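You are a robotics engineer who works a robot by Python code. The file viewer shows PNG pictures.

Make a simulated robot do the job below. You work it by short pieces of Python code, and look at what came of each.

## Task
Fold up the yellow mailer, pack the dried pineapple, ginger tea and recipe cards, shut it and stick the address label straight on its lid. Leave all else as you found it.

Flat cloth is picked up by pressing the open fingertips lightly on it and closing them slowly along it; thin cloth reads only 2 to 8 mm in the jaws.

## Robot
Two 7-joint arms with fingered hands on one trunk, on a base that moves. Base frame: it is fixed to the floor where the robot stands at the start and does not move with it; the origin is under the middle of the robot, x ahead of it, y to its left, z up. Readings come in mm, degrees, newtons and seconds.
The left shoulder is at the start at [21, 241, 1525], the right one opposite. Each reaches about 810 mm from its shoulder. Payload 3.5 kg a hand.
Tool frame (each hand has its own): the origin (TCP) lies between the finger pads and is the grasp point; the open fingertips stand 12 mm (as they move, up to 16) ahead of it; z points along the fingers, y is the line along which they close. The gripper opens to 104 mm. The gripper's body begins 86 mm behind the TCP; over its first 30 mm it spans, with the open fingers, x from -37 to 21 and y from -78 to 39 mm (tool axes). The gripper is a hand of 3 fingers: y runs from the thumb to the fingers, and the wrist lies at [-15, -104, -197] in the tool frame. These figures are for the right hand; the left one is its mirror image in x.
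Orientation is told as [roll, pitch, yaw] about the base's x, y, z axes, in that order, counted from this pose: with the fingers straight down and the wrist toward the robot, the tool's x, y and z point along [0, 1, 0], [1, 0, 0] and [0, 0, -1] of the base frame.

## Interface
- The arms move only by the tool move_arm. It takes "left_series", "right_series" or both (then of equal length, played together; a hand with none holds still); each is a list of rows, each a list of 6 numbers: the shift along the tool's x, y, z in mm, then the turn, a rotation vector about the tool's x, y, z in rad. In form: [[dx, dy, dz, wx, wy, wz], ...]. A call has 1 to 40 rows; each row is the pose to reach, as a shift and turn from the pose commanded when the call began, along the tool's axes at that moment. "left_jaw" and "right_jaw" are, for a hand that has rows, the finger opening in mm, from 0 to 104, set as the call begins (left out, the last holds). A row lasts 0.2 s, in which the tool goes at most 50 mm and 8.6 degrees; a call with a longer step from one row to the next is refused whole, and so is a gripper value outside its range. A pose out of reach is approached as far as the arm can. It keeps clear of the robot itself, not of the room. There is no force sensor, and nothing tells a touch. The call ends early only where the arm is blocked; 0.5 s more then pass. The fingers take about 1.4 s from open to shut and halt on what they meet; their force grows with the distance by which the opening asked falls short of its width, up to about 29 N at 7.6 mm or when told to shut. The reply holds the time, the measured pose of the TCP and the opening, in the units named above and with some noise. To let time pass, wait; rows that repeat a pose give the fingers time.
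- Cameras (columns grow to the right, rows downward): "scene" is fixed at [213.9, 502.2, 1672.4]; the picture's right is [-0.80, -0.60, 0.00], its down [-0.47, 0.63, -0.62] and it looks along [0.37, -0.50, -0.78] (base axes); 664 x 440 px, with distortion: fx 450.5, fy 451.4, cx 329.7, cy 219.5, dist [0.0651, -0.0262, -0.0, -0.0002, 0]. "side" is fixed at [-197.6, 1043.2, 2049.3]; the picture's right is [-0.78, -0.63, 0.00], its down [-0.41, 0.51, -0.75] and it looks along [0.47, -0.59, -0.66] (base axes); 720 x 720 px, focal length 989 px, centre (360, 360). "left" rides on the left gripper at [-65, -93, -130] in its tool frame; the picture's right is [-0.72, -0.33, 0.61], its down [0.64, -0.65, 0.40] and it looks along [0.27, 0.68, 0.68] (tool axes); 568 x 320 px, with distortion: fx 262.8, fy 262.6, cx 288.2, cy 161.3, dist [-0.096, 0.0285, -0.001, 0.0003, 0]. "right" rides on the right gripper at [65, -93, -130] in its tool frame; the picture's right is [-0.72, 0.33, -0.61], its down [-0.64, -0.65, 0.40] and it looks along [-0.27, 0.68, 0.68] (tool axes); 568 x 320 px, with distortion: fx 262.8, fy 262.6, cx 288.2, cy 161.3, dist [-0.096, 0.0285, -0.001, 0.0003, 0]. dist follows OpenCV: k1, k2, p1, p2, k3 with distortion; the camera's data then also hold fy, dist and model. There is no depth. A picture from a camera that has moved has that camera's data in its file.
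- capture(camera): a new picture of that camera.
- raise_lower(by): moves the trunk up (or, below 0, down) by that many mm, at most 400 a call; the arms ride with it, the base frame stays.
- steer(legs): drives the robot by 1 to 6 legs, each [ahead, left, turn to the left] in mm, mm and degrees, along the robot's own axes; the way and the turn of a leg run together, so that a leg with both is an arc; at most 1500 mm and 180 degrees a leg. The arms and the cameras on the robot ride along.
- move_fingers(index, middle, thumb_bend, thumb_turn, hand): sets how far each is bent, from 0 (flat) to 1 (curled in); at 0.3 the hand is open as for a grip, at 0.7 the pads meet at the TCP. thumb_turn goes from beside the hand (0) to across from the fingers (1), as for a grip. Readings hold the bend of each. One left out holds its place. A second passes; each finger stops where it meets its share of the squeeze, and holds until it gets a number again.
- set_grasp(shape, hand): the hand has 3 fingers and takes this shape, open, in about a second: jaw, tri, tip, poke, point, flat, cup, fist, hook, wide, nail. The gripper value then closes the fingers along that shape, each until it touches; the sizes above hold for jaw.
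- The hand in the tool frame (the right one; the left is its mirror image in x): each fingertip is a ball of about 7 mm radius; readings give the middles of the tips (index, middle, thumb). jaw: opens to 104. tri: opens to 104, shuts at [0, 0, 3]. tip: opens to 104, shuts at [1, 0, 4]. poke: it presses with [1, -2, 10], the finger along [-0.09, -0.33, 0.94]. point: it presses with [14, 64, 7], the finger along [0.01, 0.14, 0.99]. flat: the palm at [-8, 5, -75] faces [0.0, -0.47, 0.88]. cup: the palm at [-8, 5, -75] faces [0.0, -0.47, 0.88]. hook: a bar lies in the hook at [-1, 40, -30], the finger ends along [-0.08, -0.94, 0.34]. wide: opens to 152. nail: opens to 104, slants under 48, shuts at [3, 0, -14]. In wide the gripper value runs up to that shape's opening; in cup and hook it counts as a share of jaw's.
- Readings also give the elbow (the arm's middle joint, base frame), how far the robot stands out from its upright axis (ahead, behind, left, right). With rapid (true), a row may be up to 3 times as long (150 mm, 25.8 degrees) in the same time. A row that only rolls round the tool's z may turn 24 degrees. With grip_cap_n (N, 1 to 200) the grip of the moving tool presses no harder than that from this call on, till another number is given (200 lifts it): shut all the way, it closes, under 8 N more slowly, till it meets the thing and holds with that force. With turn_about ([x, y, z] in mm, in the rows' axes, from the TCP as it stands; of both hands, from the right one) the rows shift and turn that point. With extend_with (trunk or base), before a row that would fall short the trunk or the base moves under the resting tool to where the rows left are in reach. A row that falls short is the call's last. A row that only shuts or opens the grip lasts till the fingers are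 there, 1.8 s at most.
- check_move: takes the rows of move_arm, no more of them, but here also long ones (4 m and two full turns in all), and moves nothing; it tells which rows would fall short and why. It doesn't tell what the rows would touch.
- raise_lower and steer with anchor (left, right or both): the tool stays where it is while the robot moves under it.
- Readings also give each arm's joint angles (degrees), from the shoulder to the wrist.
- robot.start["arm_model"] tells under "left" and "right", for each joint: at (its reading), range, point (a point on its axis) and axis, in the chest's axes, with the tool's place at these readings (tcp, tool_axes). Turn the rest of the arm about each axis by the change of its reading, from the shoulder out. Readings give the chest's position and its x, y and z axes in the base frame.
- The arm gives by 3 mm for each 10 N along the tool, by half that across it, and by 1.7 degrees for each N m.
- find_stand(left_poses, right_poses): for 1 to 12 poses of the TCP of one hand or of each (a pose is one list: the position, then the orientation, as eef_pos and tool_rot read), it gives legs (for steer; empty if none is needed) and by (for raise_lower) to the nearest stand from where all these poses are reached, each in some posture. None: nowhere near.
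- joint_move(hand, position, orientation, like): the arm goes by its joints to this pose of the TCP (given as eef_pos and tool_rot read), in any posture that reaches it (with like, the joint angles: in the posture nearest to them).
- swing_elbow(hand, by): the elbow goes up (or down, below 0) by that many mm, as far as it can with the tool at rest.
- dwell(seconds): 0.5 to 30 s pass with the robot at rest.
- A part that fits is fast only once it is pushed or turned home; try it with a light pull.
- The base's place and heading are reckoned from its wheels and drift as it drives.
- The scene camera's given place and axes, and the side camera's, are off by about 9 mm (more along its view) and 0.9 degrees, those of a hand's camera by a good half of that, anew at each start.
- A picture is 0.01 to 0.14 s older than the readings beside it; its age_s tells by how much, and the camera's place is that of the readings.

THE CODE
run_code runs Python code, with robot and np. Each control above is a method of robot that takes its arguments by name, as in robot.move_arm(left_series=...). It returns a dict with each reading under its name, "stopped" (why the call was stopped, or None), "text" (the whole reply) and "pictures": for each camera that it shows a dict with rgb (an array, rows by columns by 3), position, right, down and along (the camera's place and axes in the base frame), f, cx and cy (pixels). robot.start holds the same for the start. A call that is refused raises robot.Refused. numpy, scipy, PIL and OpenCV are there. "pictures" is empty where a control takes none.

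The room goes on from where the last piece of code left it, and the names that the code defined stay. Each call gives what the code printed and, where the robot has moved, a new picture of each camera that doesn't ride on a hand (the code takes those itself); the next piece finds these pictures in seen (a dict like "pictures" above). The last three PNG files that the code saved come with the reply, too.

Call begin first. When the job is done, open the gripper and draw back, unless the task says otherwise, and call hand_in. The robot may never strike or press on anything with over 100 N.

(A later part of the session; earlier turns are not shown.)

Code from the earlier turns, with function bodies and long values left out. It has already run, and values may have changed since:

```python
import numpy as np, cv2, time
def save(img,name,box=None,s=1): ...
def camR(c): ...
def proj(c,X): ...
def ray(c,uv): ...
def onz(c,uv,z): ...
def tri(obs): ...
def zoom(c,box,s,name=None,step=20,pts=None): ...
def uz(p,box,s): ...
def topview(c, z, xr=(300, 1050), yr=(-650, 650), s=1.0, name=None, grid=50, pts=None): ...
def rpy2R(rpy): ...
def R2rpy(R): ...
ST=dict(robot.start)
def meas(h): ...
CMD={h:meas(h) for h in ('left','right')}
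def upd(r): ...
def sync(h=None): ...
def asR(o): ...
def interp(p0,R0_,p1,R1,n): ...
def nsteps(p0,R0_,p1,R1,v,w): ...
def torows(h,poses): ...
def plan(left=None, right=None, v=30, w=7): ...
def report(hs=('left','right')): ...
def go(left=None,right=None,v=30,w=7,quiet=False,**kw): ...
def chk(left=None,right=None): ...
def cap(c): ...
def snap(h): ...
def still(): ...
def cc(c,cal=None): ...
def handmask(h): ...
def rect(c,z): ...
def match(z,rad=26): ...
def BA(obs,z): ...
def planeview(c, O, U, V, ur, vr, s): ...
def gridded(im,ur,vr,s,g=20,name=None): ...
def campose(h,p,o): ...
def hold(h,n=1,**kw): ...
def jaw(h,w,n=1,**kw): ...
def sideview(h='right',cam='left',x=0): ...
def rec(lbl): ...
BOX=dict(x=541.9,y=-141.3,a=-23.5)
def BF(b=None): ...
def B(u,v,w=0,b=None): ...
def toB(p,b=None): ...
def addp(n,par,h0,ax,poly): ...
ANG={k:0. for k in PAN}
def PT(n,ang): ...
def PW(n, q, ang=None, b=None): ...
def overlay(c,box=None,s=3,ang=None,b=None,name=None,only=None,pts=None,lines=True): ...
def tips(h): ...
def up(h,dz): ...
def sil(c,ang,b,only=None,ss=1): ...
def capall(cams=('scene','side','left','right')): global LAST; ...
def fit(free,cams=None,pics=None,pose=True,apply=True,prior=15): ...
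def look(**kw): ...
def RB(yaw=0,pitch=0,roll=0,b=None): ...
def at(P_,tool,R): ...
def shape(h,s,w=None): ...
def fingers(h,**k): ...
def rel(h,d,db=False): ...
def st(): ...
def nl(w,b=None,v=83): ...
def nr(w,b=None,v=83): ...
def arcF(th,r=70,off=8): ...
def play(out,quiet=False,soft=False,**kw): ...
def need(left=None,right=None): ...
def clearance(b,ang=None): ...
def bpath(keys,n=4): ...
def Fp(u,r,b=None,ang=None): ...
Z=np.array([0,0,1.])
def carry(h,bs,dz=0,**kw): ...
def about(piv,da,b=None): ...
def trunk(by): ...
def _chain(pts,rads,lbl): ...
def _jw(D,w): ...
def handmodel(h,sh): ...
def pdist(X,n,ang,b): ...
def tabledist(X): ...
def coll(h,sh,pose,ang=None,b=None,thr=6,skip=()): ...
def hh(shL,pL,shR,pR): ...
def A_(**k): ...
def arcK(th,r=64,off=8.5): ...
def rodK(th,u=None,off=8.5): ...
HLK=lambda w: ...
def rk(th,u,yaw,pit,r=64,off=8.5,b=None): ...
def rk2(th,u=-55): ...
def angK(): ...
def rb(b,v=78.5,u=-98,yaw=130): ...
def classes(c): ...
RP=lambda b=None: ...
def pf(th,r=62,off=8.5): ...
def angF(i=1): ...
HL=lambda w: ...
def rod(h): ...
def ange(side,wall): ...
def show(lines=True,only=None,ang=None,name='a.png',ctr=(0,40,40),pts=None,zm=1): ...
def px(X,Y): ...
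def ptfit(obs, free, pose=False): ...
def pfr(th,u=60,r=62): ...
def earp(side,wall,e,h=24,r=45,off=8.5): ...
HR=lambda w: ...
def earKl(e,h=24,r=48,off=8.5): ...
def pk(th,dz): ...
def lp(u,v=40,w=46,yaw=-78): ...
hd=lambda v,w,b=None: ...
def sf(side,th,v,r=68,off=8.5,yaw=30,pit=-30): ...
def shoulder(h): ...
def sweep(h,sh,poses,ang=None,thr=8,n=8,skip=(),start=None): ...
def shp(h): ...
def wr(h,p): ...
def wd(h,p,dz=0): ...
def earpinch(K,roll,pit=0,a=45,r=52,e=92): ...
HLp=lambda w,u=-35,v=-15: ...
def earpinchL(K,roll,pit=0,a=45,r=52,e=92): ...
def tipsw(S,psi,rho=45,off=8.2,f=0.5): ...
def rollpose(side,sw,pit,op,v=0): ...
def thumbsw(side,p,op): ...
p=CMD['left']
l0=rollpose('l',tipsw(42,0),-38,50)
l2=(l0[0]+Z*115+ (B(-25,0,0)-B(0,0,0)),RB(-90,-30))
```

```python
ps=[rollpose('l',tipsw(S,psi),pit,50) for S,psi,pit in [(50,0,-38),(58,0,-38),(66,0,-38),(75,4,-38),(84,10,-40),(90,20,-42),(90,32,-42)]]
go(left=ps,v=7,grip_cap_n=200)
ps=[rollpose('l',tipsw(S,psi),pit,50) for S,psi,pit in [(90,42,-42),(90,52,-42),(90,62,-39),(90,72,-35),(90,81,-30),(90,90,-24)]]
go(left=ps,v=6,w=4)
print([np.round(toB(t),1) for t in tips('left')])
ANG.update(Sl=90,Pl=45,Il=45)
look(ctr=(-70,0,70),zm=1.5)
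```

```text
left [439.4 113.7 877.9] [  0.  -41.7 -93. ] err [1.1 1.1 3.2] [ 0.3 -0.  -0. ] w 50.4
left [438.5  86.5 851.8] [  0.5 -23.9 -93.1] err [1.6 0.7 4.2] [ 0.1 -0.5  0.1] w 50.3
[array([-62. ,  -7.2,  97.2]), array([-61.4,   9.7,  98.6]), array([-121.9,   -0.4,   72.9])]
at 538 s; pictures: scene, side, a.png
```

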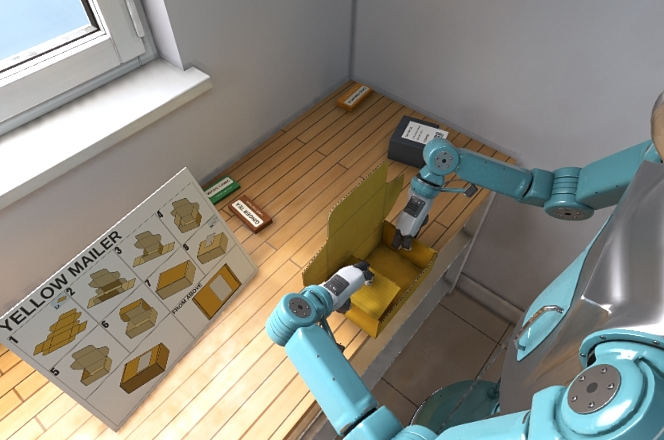

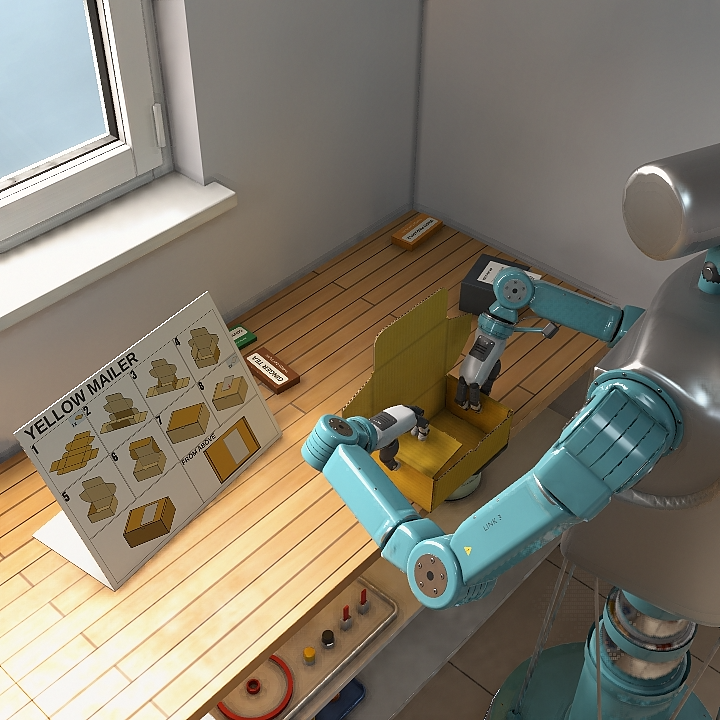

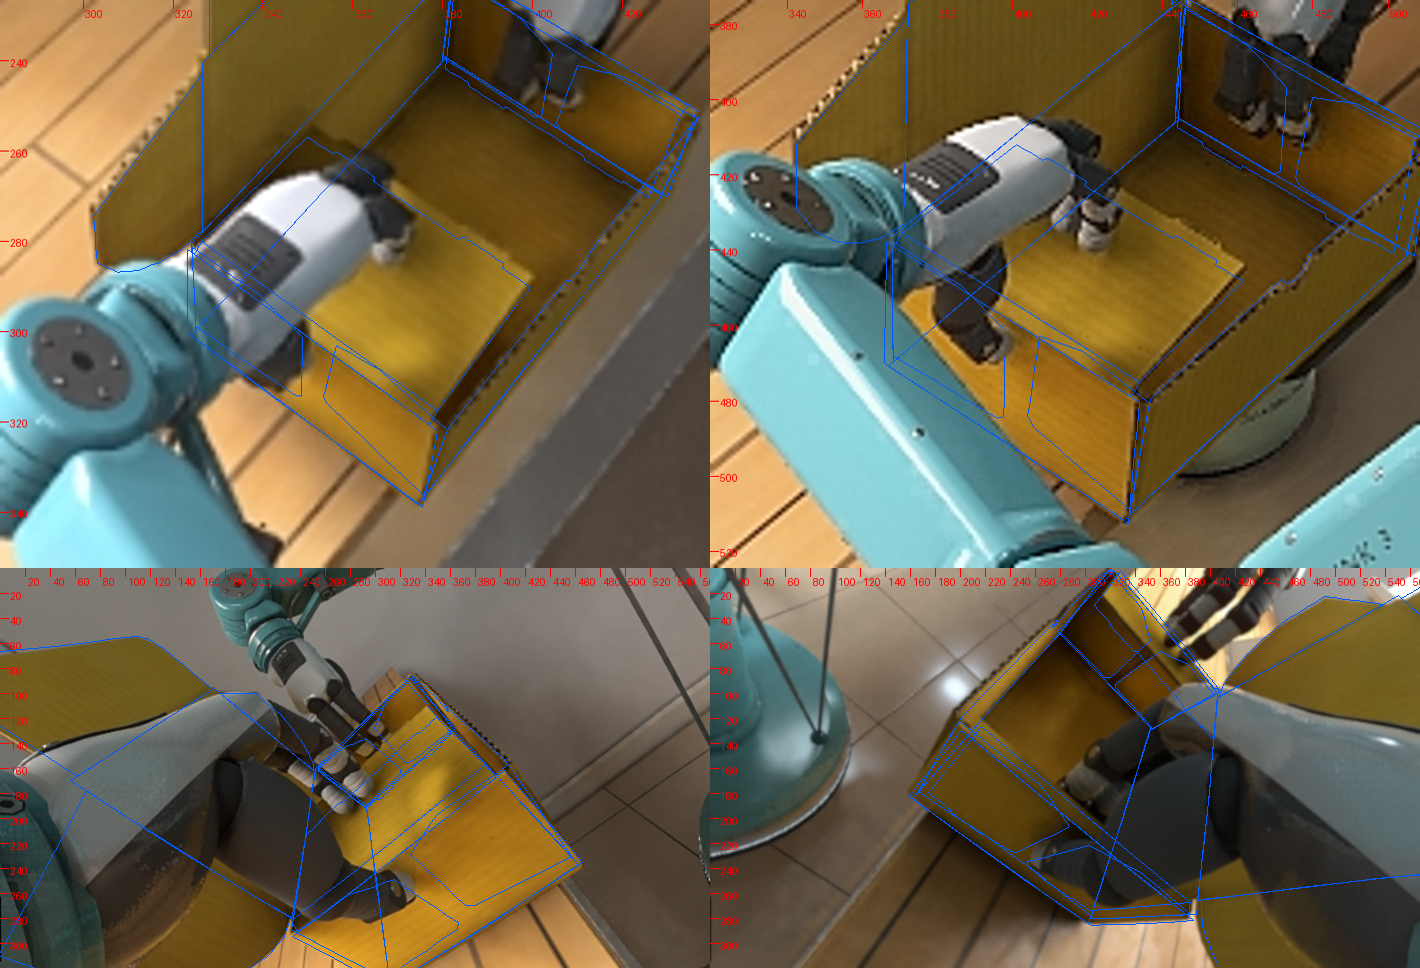

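```python
dn=lambda p,d:(p[0]-Z*d,p[1])
go(left=[dn(rollpose('l',tipsw(90,psi),pit,50),2) for psi,pit in [(98,-19),(106,-14)]],v=5,w=3,quiet=True)
go(left=[dn(rollpose('l',tipsw(90,psi),pit,46),2) for psi,pit in [(113,-10),(120,-6)]],v=5,w=3,quiet=True,left_jaw=46)
go(left=[dn(rollpose('l',tipsw(90,psi),pit,39),1) for psi,pit in [(128,-1),(135,3)]],v=5,w=3,left_jaw=39)
print([np.round(toB(t),1) for t in tips('left')])
go(left=[rollpose('l',tipsw(90,psi),pit,34) for psi,pit in [(141,5),(146,7)]],v=4,w=3,quiet=True,left_jaw=34)
go(left=[rollpose('l',tipsw(90,psi,rho=42),pit,27) for psi,pit in [(152,9),(157,10)]],v=4,w=3,left_jaw=27)
print([np.round(toB(t),1) for t in tips('left')])
ANG.update(Sl=90,Pl=88,Il=68)
look(ctr=(-70,0,40),zm=1.7)
```

```text
left [438.5  88.  830.5] [  0.1   3.4 -92.7] err [1.5 0.9 5.7] [ 0.4 -0.1  0.2] w 35.0
[array([-71.5,  -6.5,  62. ]), array([-69.9,  10.1,  63. ]), array([-117.3,   -0.9,   66.4])]
left [439.   94.1 822.5] [  0.4  10.2 -92.7] err [1.7 0.5 5.3] [ 0.2 -0.4  0.2] w 23.5
[array([-84.1,  -6.6,  53.3]), array([-83.9,   9.7,  52.5]), array([-116.7,   -0.7,   60.3])]
at 544 s; pictures: scene, side, a.png
```

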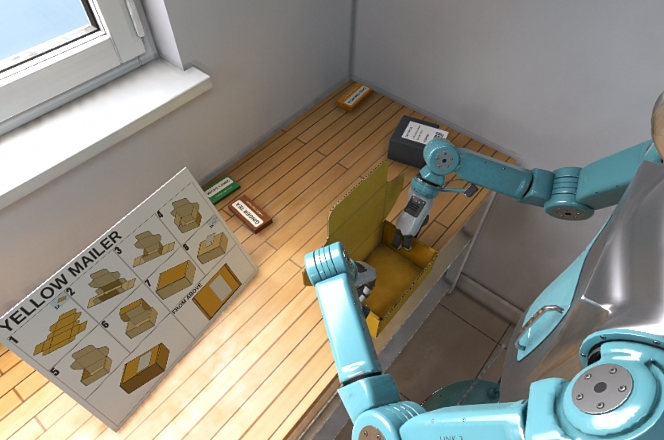

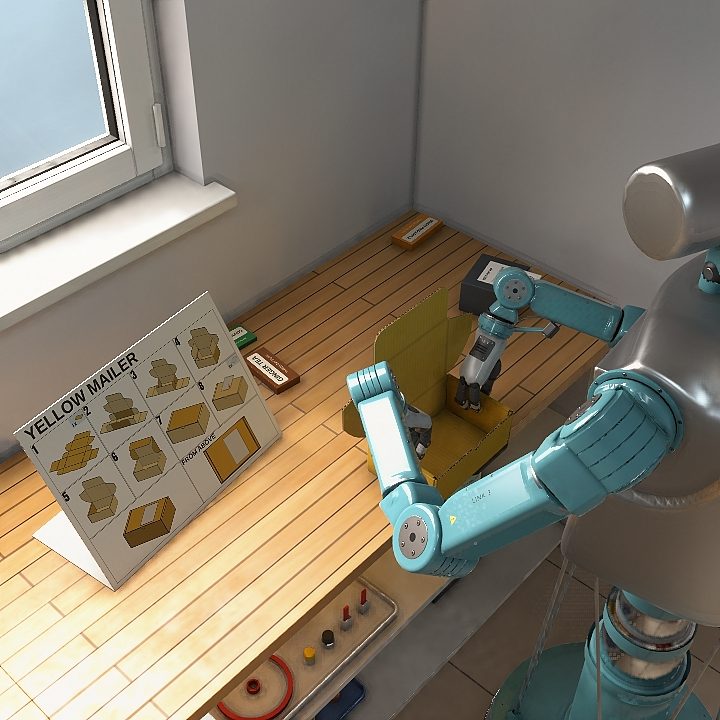

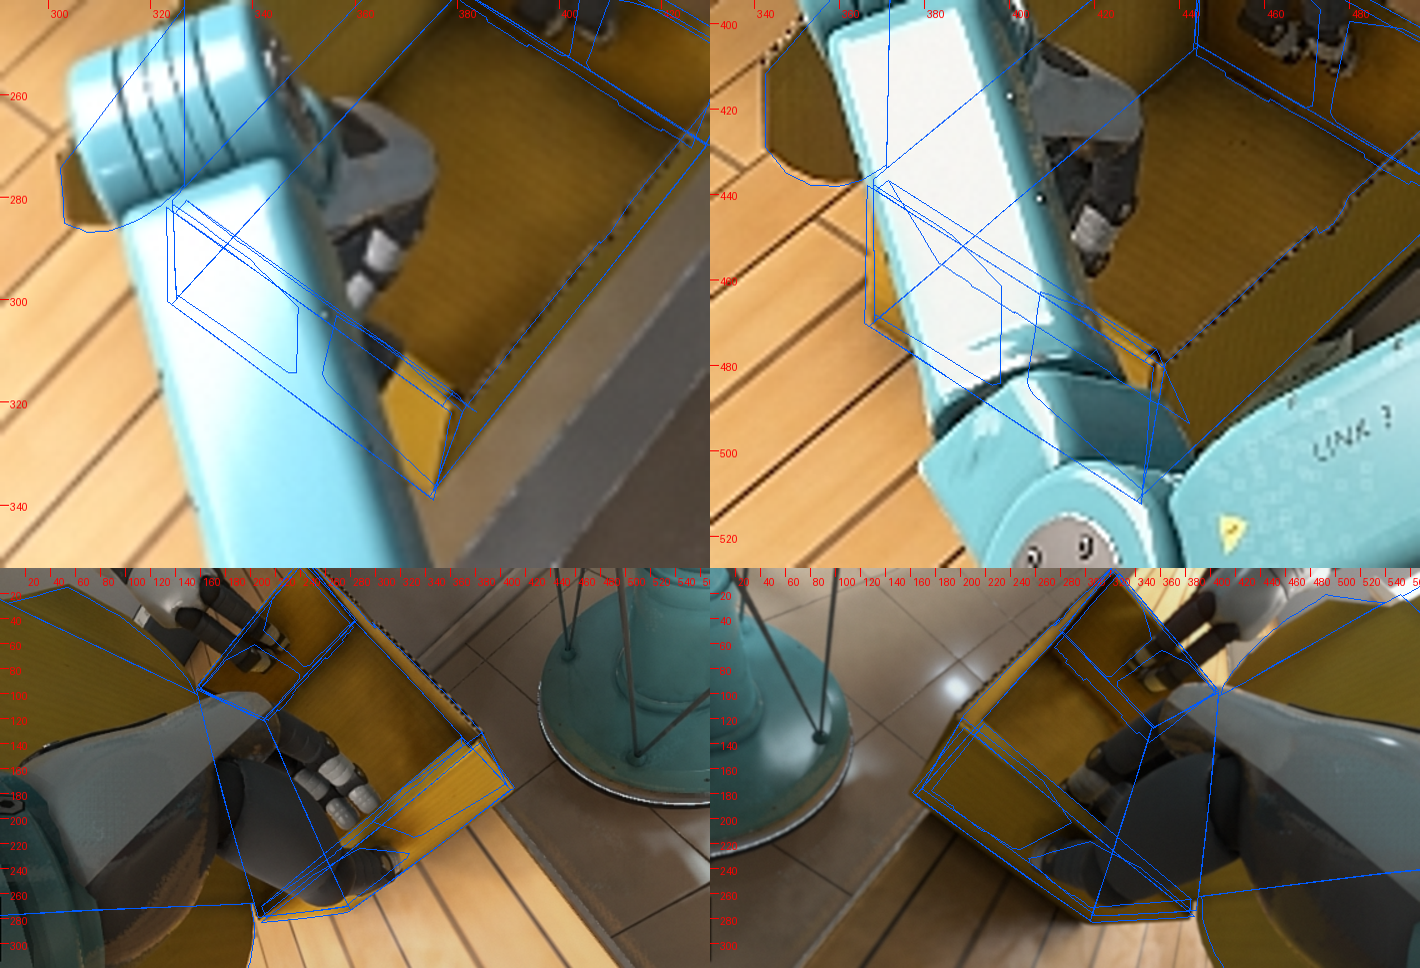

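```python
for op,du in [(19,-3),(13,-3),(8,-1.5)]:
    go(left=[rel('left',[du,0,0],db=True)],v=1,left_jaw=op,quiet=True); robot.dwell(seconds=0.5); still()
    print(op,ST['left_grip_width'],np.round(toB(meas('left')[0]),1),[np.round(toB(t),1) for t in tips('left')])
jaw('left',0); robot.dwell(seconds=0.5); still(); print(ST['left_grip_width'],[np.round(toB(t),1) for t in tips('left')])
ANG.update(Sl=90,Pl=90,Il=90)
look(ctr=(-70,0,40),zm=1.7)
```

```text
19 20.6 [-102.    -1.1   57. ] [array([-86.2,  -7.1,  50.8]), array([-86. ,   9.2,  50.9]), array([-117.7,   -1.4,   57.2])]
13 16.3 [-105.1   -2.2   56.9] [array([-92.1,  -7.7,  51.1]), array([-89.5,   8.6,  50.2]), array([-119.2,   -2.6,   56.5])]
8 13.2 [-107.    -3.    57.7] [array([-95.9,  -8.3,  53. ]), array([-93.6,   7.8,  52.5]), array([-120.7,   -2.3,   57.7])]
12.6 [array([-95.8,  -6. ,  52.9]), array([-93.4,   7.8,  52.3]), array([-120.9,   -0.3,   57.3])]
at 552 s; pictures: scene, side, a.png
```

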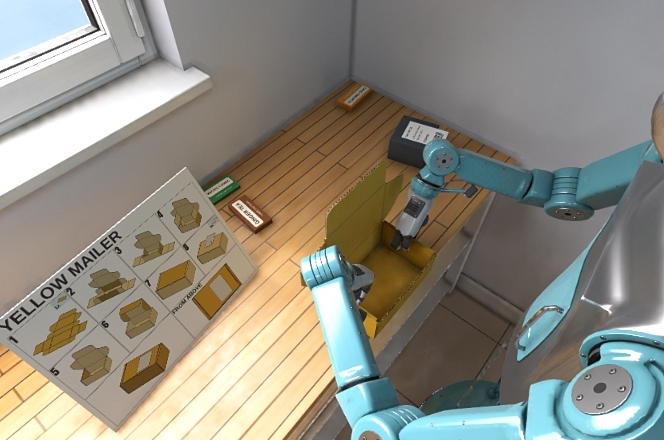

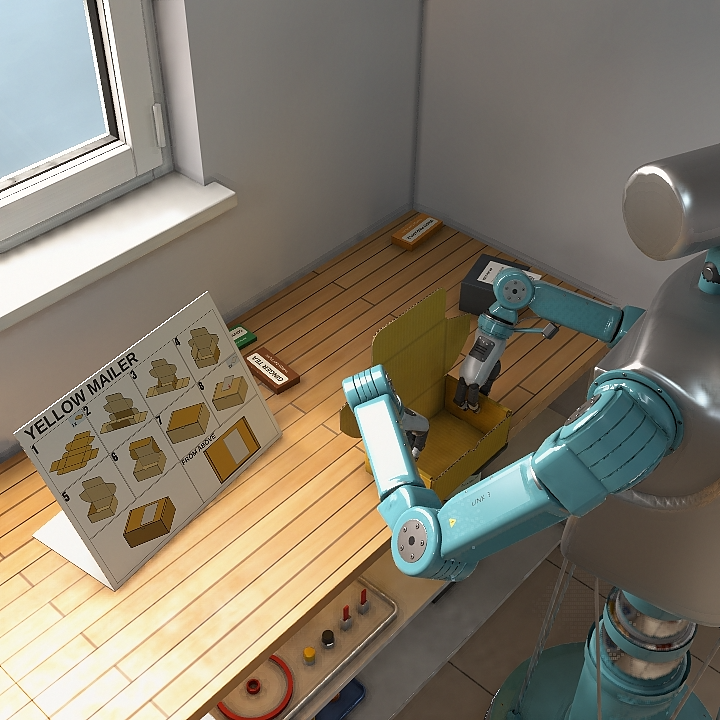

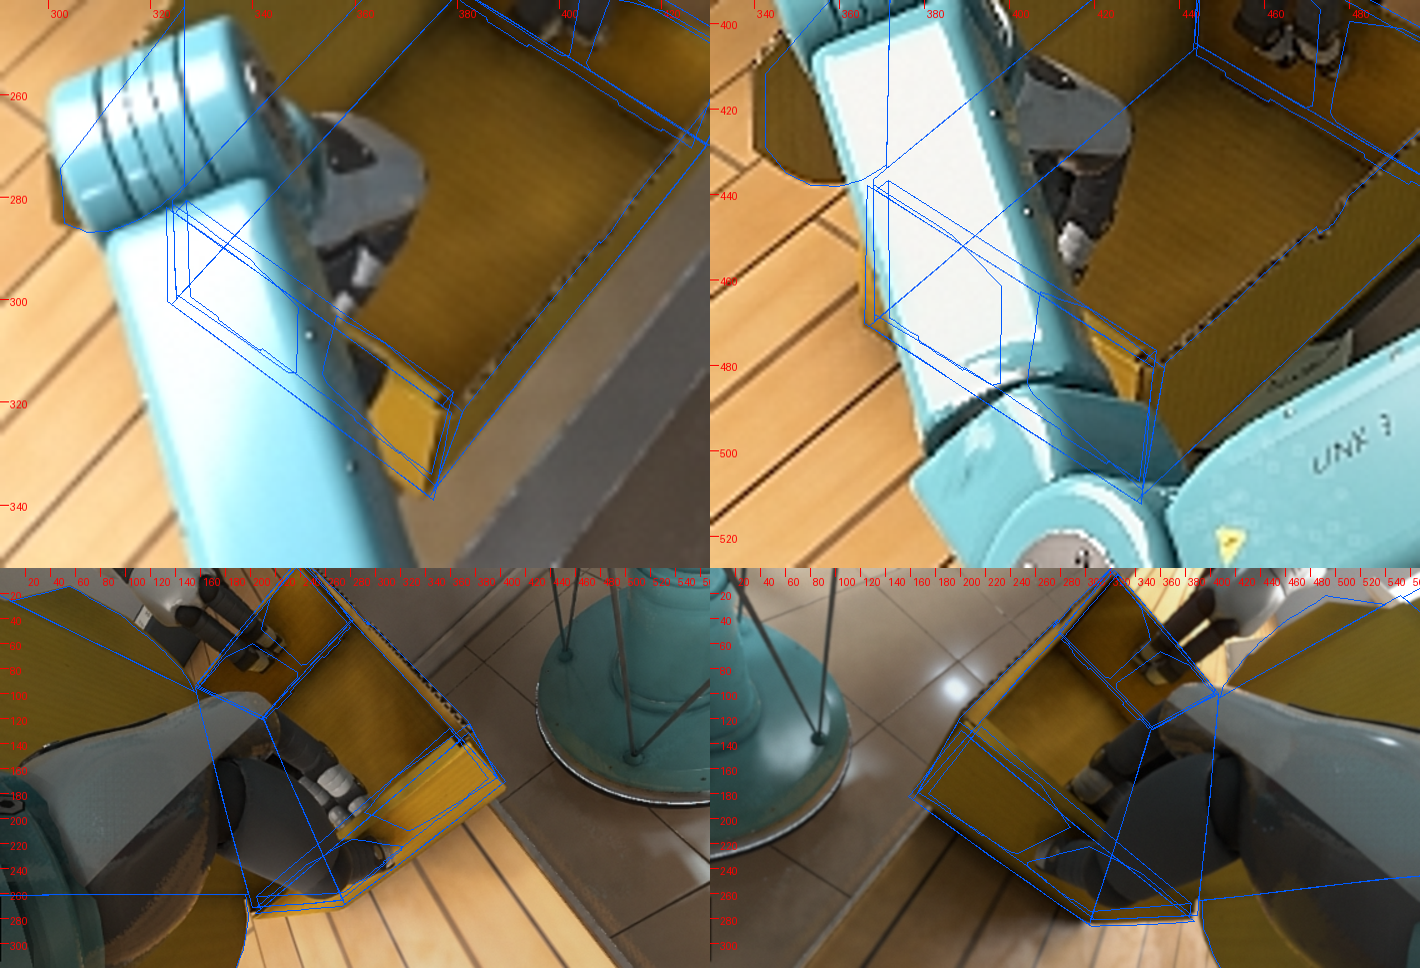

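```python
go(left=[rel('left',[3,0,0],db=True)],v=1.5,left_jaw=21,quiet=True); robot.dwell(seconds=0.5); still(); print(ST['left_grip_width'])
p=CMD['left']
go(left=[(p[0]-Z*22+(B(2,0,0)-B(0,0,0)),RB(-90,4))],v=4,w=2,left_jaw=24)
print([np.round(toB(t),1) for t in tips('left')])
for op,du in [(18,-2.5),(12,-3),(6,-2)]:
    go(left=[rel('left',[du,0,1],db=True)],v=1,left_jaw=op,quiet=True); robot.dwell(seconds=0.5); still()
    print(op,ST['left_grip_width'],np.round(toB(meas('left')[0]),1),[np.round(toB(t),1) for t in tips('left')])
jaw('left',0); robot.dwell(seconds=0.5); still(); print(ST['left_grip_width'],[np.round(toB(t),1) for t in tips('left')])
look(ctr=(-70,0,40),zm=1.7)
```

```text
19.1
left [439.8  95.5 797.9] [  0.1   4.1 -92.8] err [ 2.3 -0.6  2.7] [ 0.1 -0.1  0.1] w 24.1
[array([-83.7,  -5.6,  29.9]), array([-83.8,  10.9,  29.7]), array([-122.3,   -0.6,   33.9])]
18 18.8 [-104.5   -0.8   35.7] [array([-89.6,  -6.5,  30.3]), array([-87.7,  10. ,  31.4]), array([-118.4,   -0.6,   35.4])]
12 8.8 [-107.2   -1.3   36.6] [array([-96. ,  -7.2,  31.7]), array([-94.2,   9.7,  31.6]), array([-118.9,   -1.2,   34.3])]
6 8.7 [-109.1   -0.5   37.6] [array([-98.2,  -7. ,  33.6]), array([-96.8,  10.5,  33.4]), array([-118.2,   -0.5,   35.8])]
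7.0 [array([-100.8,  -10.1,   32.9]), array([-99.7,   9.3,  32. ]), array([-118.6,   -2.6,   34.7])]
at 564 s; pictures: scene, side, a.png
```

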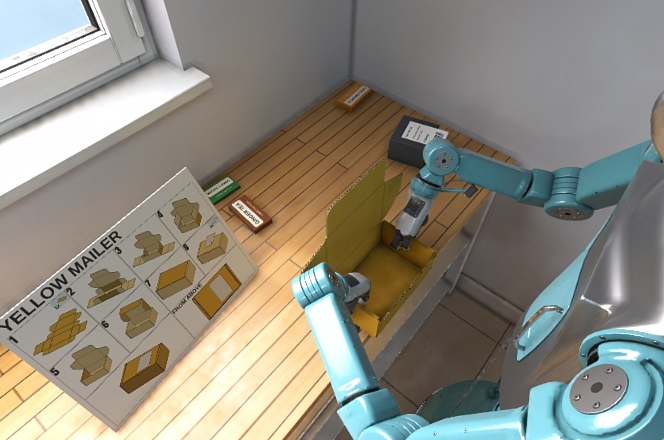

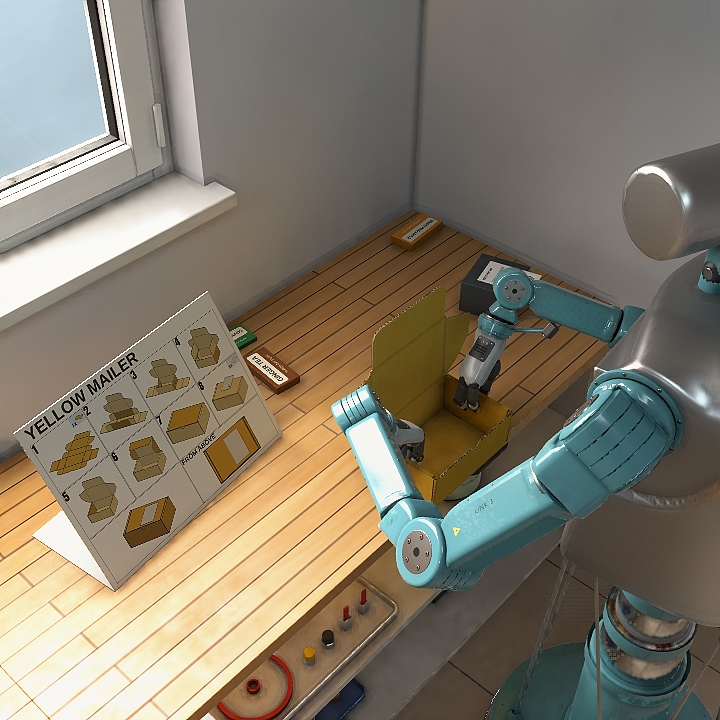

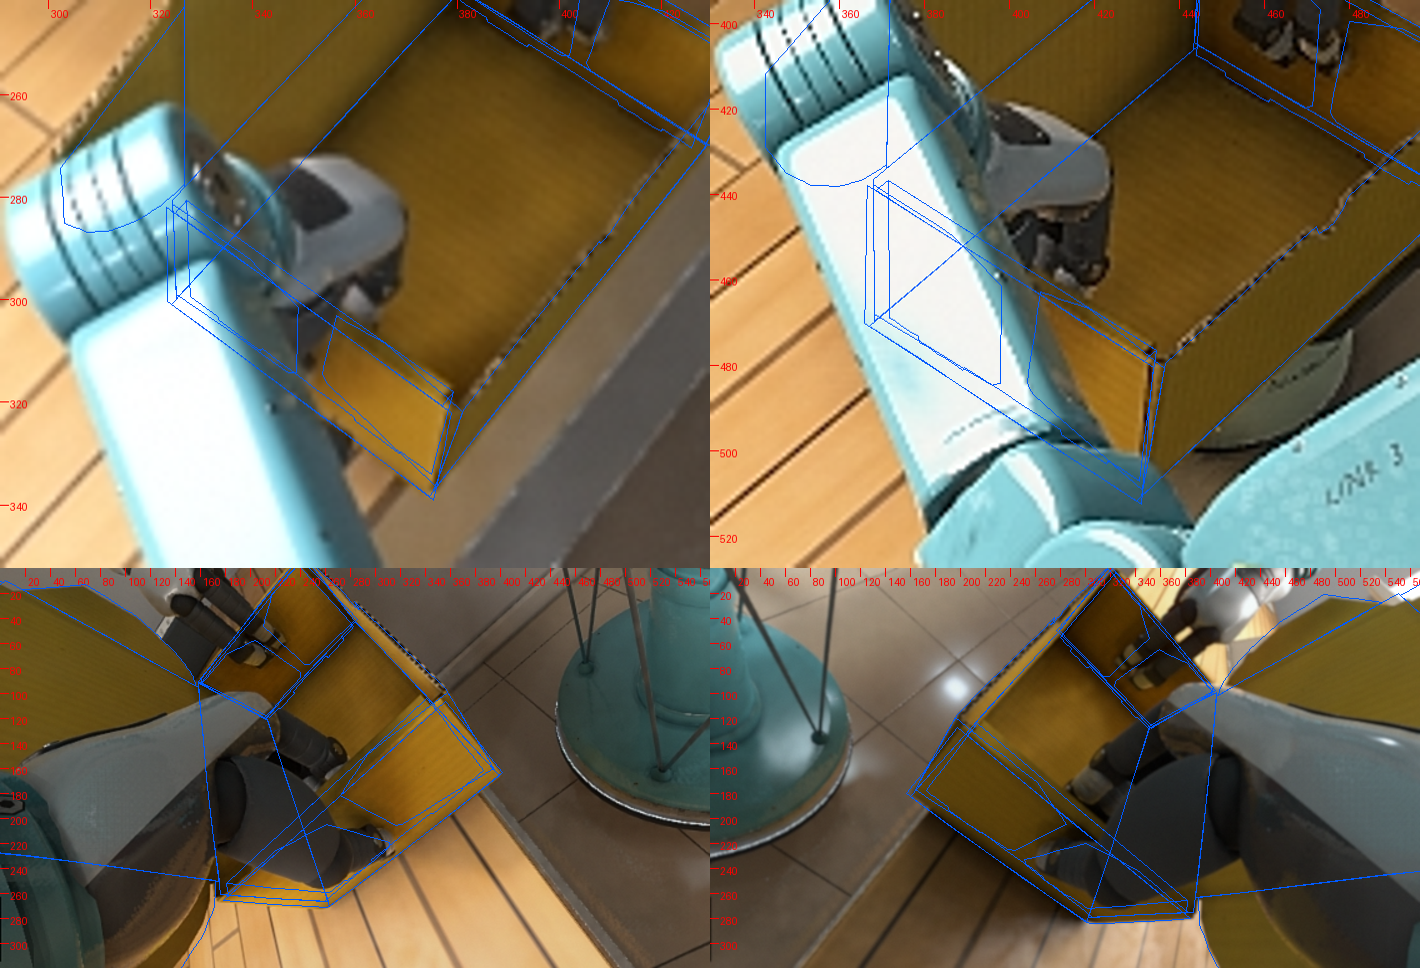

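```python
go(left=[rel('left',[0,0,-6],db=True)],v=2)
go(left=[rel('left',[0,0,5],db=True)],v=2,quiet=True)
jaw('left',16); jaw('left',40); jaw('right',40,grip_cap_n=200)
go(left=[up('left',110)],right=[up('right',90)],v=20,quiet=True)
capall(); fit(['K'],pose=True,cams=['scene','side']); show(ctr=(0,0,40),zm=1.2,lines=False,name='b.png'); show(ctr=(0,0,40),zm=1.2)
```

```text
left [438.9 103.7 798.8] [  0.3   4.  -92.6] err [1.1 0.1 6.6] [-0.  -0.3  0.3] w 6.9
fit {'x': 434.2, 'y': -4.9, 'a': -3.2} {'K': 87.0} cost 93
at 571 s; pictures: scene, side, b.png, a.png
```

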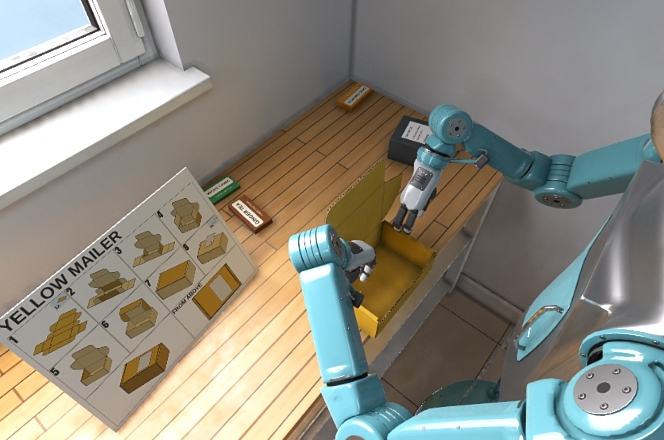

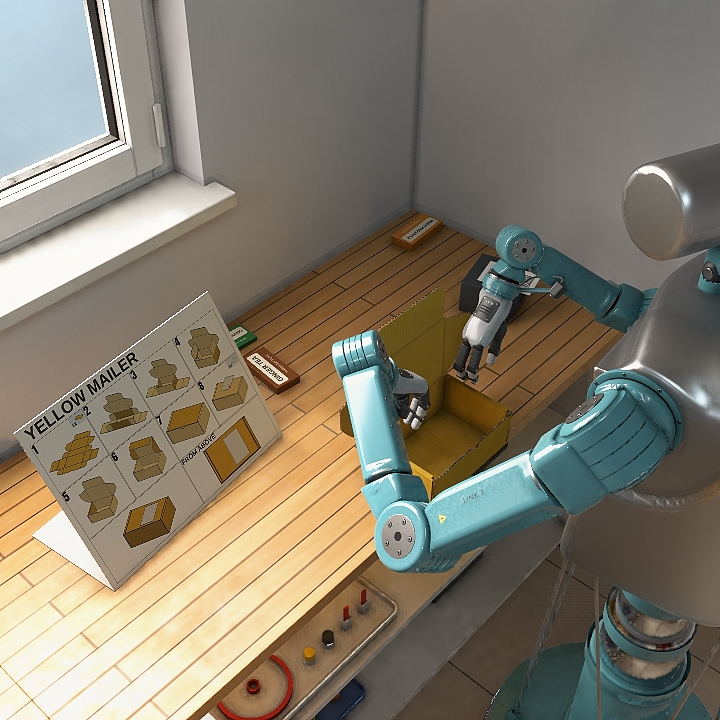

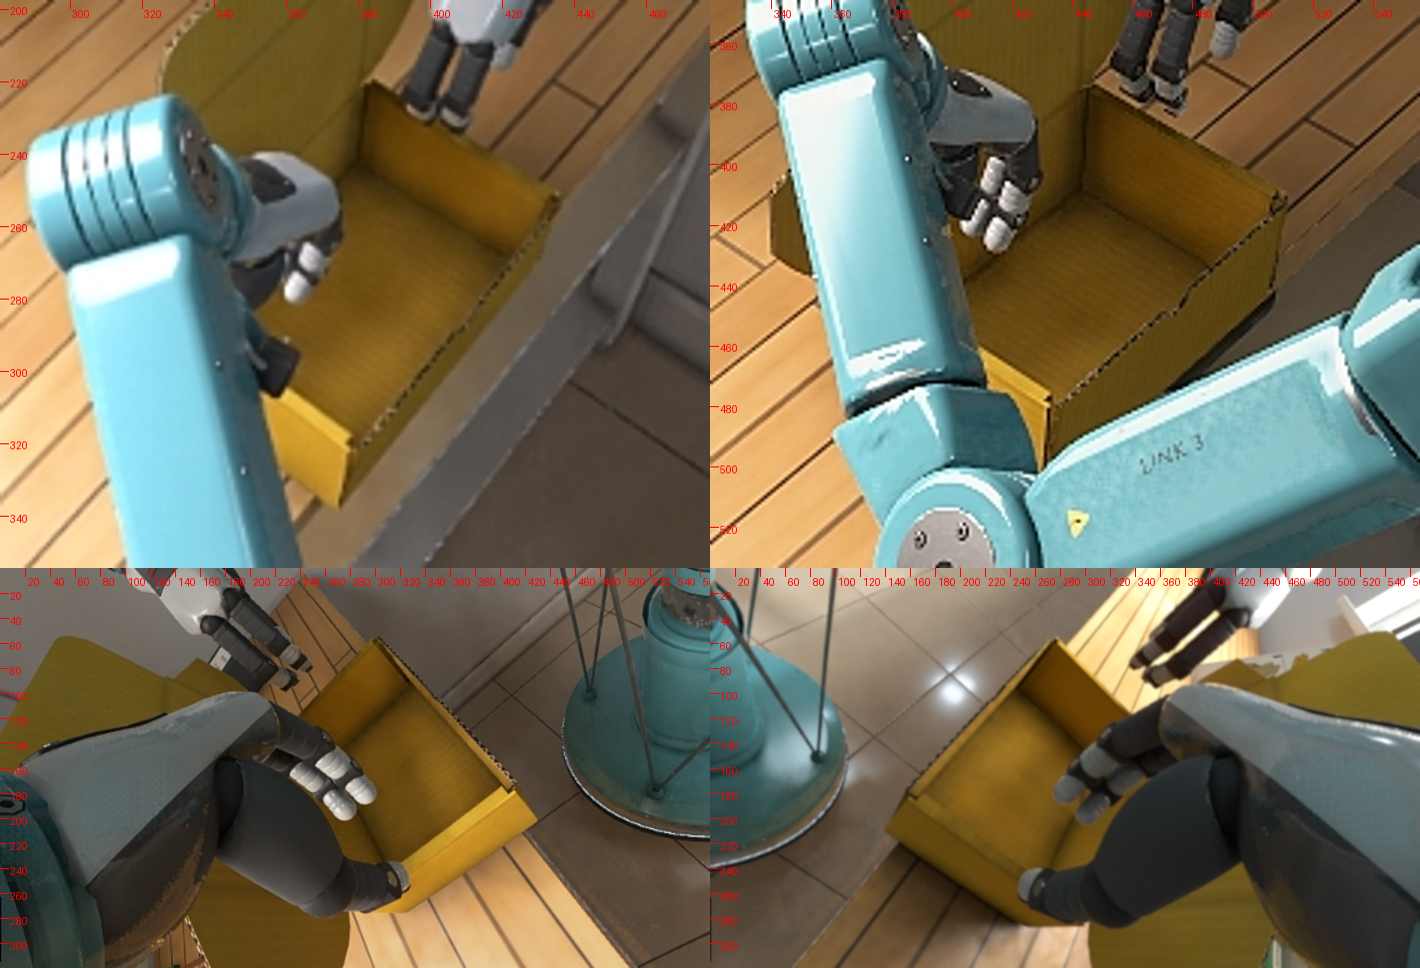

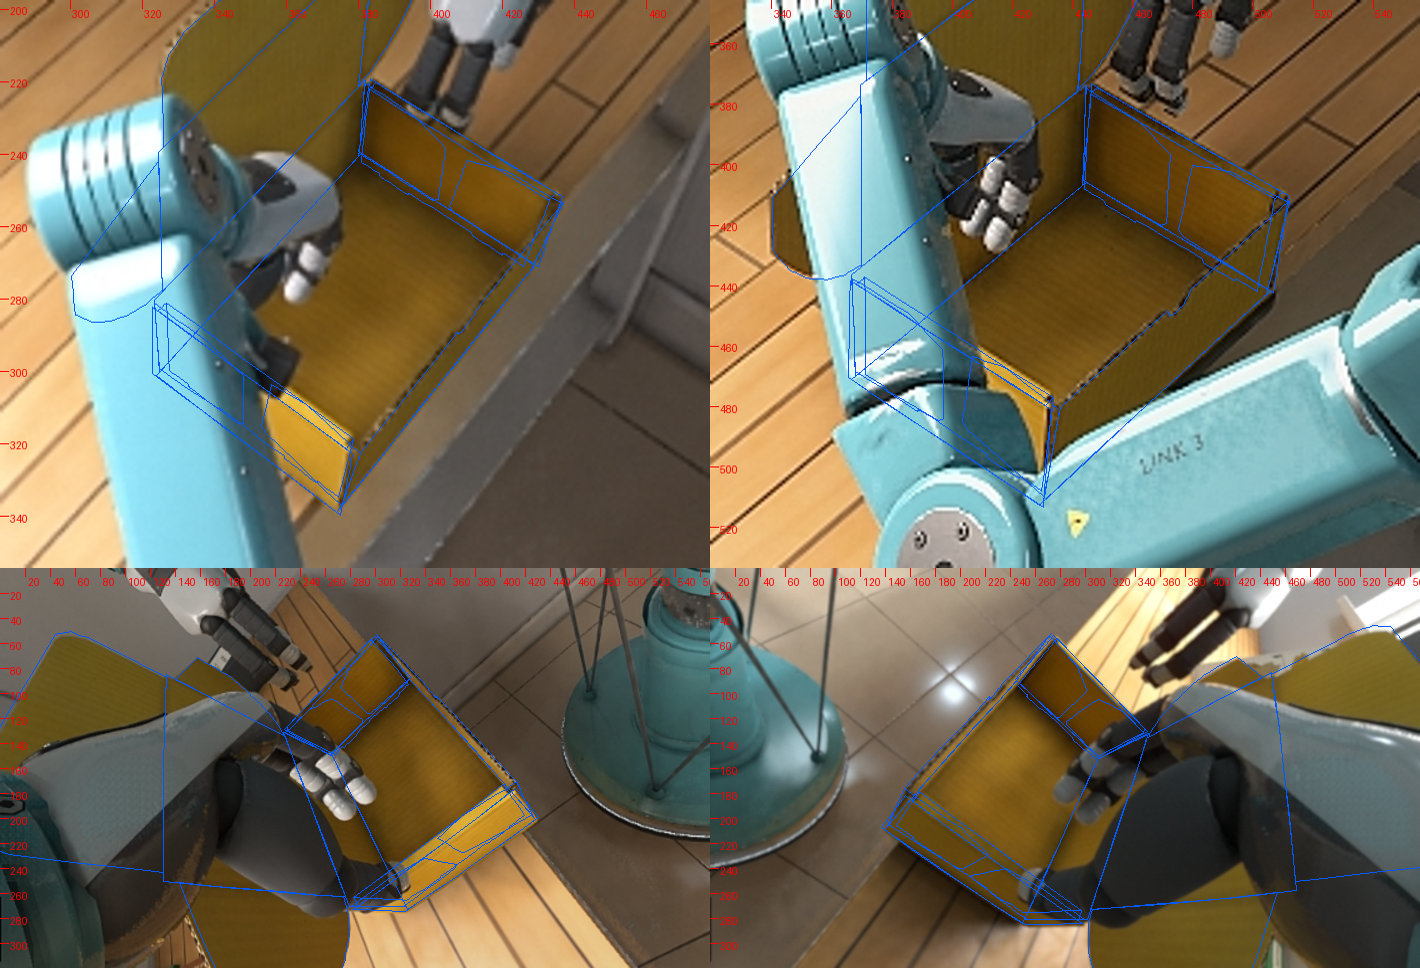

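```python
GL=lambda b,w=40:(B(-107.7,0,w,b),RB(-90,2,0,b)); GR=lambda b,w=40:(B(107.7,0,w,b),RB(90,2,0,b))
b0=dict(BOX); b1=dict(x=492,y=125,a=-2.0)
print(need(left=[GL(b0),GL(b1)],right=[GR(b0),GR(b1)]))
go(left=[GL(b0,100),GL(b0,37)],right=[GR(b0,100),GR(b0,39)],v=15,quiet=True)
def jaw2(wl,wr_,n=1,**kw):
    r=robot.move_arm(left_series=[[0]*6]*n,right_series=[[0]*6]*n,left_jaw=wl,right_jaw=wr_,**kw); upd(r); print(r['stopped'],r['left_grip_width'],r['right_grip_width'])
jaw2(0,0,grip_cap_n=200)
go(left=[GL(b0,49)],right=[GR(b0,51)],v=5,quiet=True)
go(left=[GL(b1,49)],right=[GR(b1,51)],v=15,quiet=True)
go(left=[GL(b1,36)],right=[GR(b1,38)],v=4)
BOX.update(b1)
jaw2(40,40)
go(left=[up('left',110)],right=[up('right',110)],v=20,quiet=True)
capall(); fit(['K'],pose=True,cams=['scene','side']); show(ctr=(0,0,40),zm=1.2)
```

```text
True
None 5.7 2.3
left [497.4 232.7 802.8] [  0.3   2.2 -92.2] err [1.6 0.1 3.5] [ 0.2 -0.3 -0.2] w 5.0
right [488.2  20.  803.4] [-0.3  1.9 88.1] err [-0.   2.6  2.1] [ 0.1 -0.3  0.1] w 2.9
None 41.4 38.6
fit {'x': 491.6, 'y': 125.3, 'a': -2.0} {'K': 86.8} cost 457
at 584 s; pictures: scene, side, a.png
```

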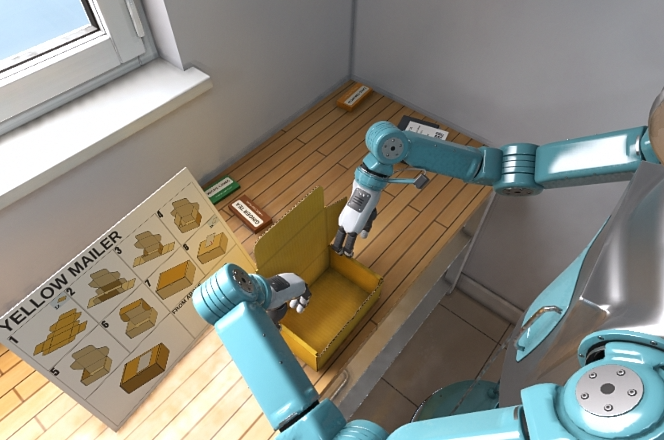

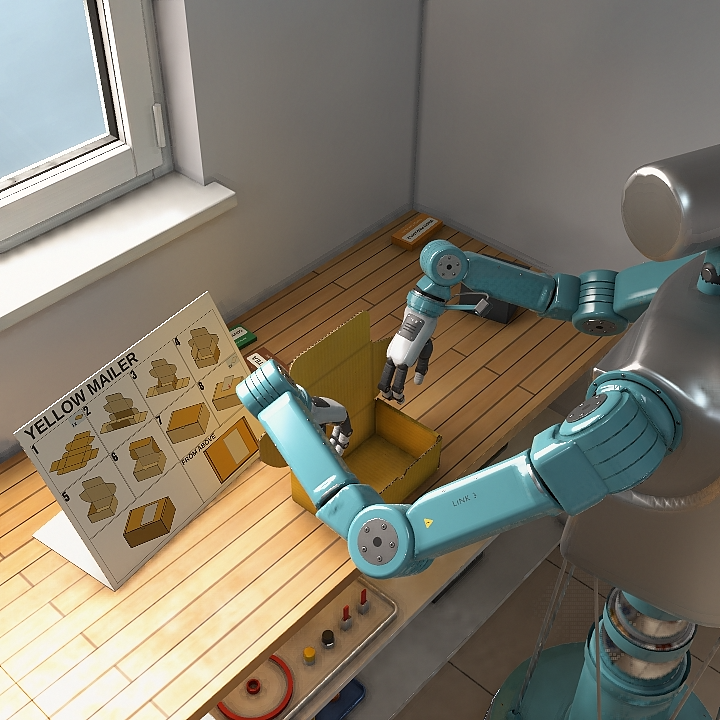

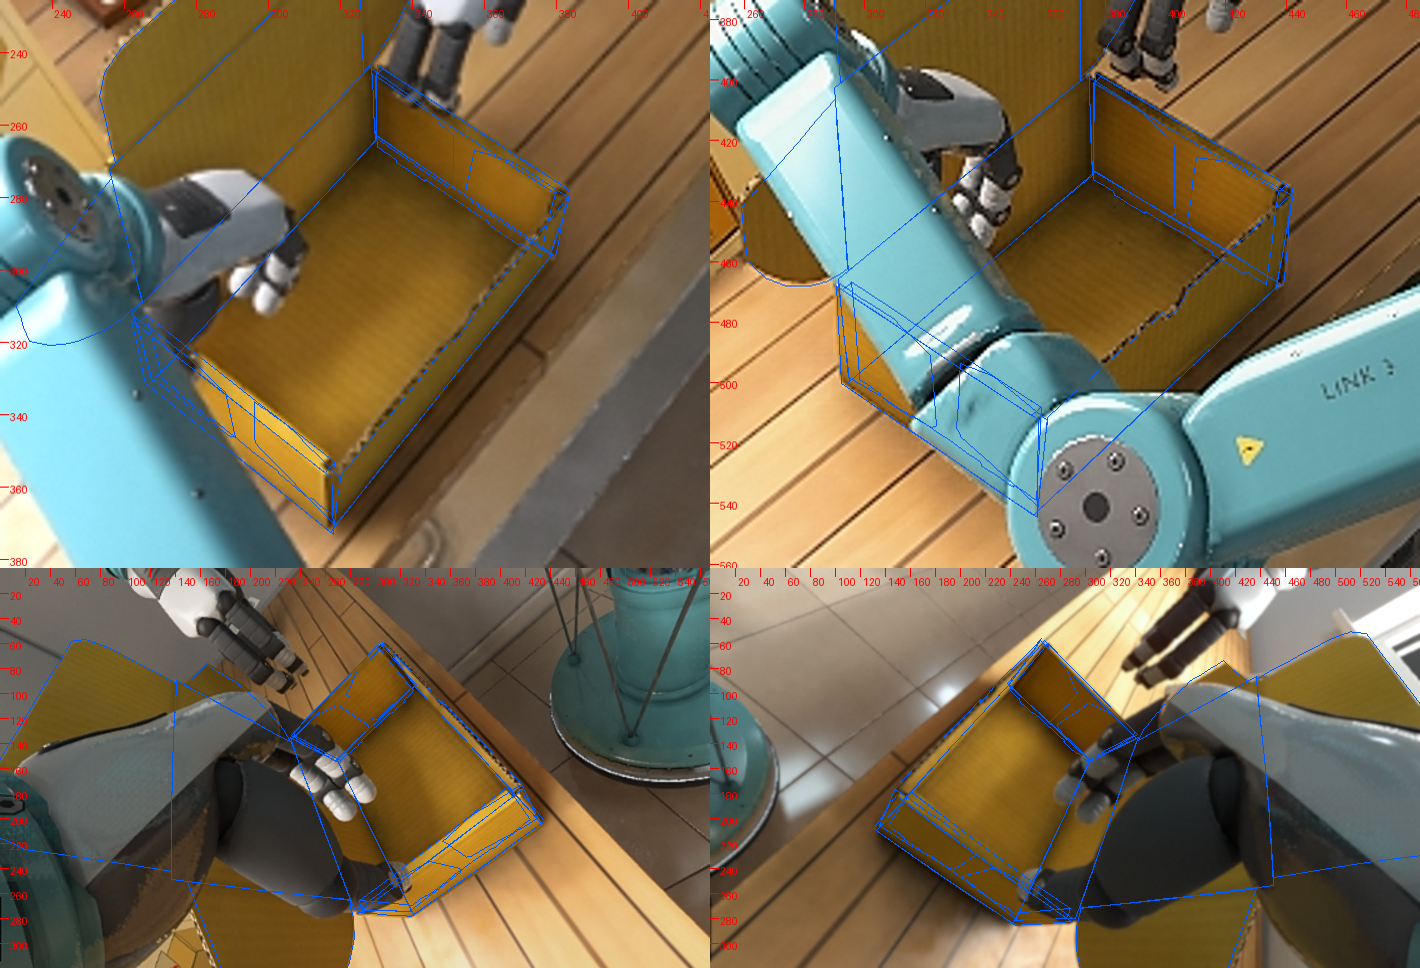

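```python
PL=(np.array([270.,430,900]),rpy2R([0,0,-30]))
l1=(np.array([400.,330,930]),rpy2R([0,0,-70]))
r1=(np.array([480.,-100,950]),rpy2R([0,0,60])); r2=(np.array([620.,-170,930]),rpy2R([0,-15,10]))
print(need(left=[l1,PL]),need(right=[r1,r2]),sweep('left',40,[l1,PL],thr=20),sweep('right',40,[r1,r2],thr=20))
go(left=[l1,PL],quiet=True); go(right=[r1,r2]); print(ST['stands out'])
V1=cap('right'); save(V1['rgb'],'r.png',s=2.4)
capall(('scene','side'))
zoom(LAST['scene'],(180,150,300,250),7,'z1.png',step=10)
zoom(LAST['side'],(380,200,560,340),6,'z2.png',step=10)
```

```text
True True {} {}
right [ 618.6 -169.6  931. ] [ -0.1 -15.1  10. ] err [-1.4  0.4  1. ] [-0.1 -0.1 -0. ] w 38.8
[674.0, 240.0, 546.0, 381.0]
at 589 s; pictures: scene, side, r.png, z1.png, z2.png
```

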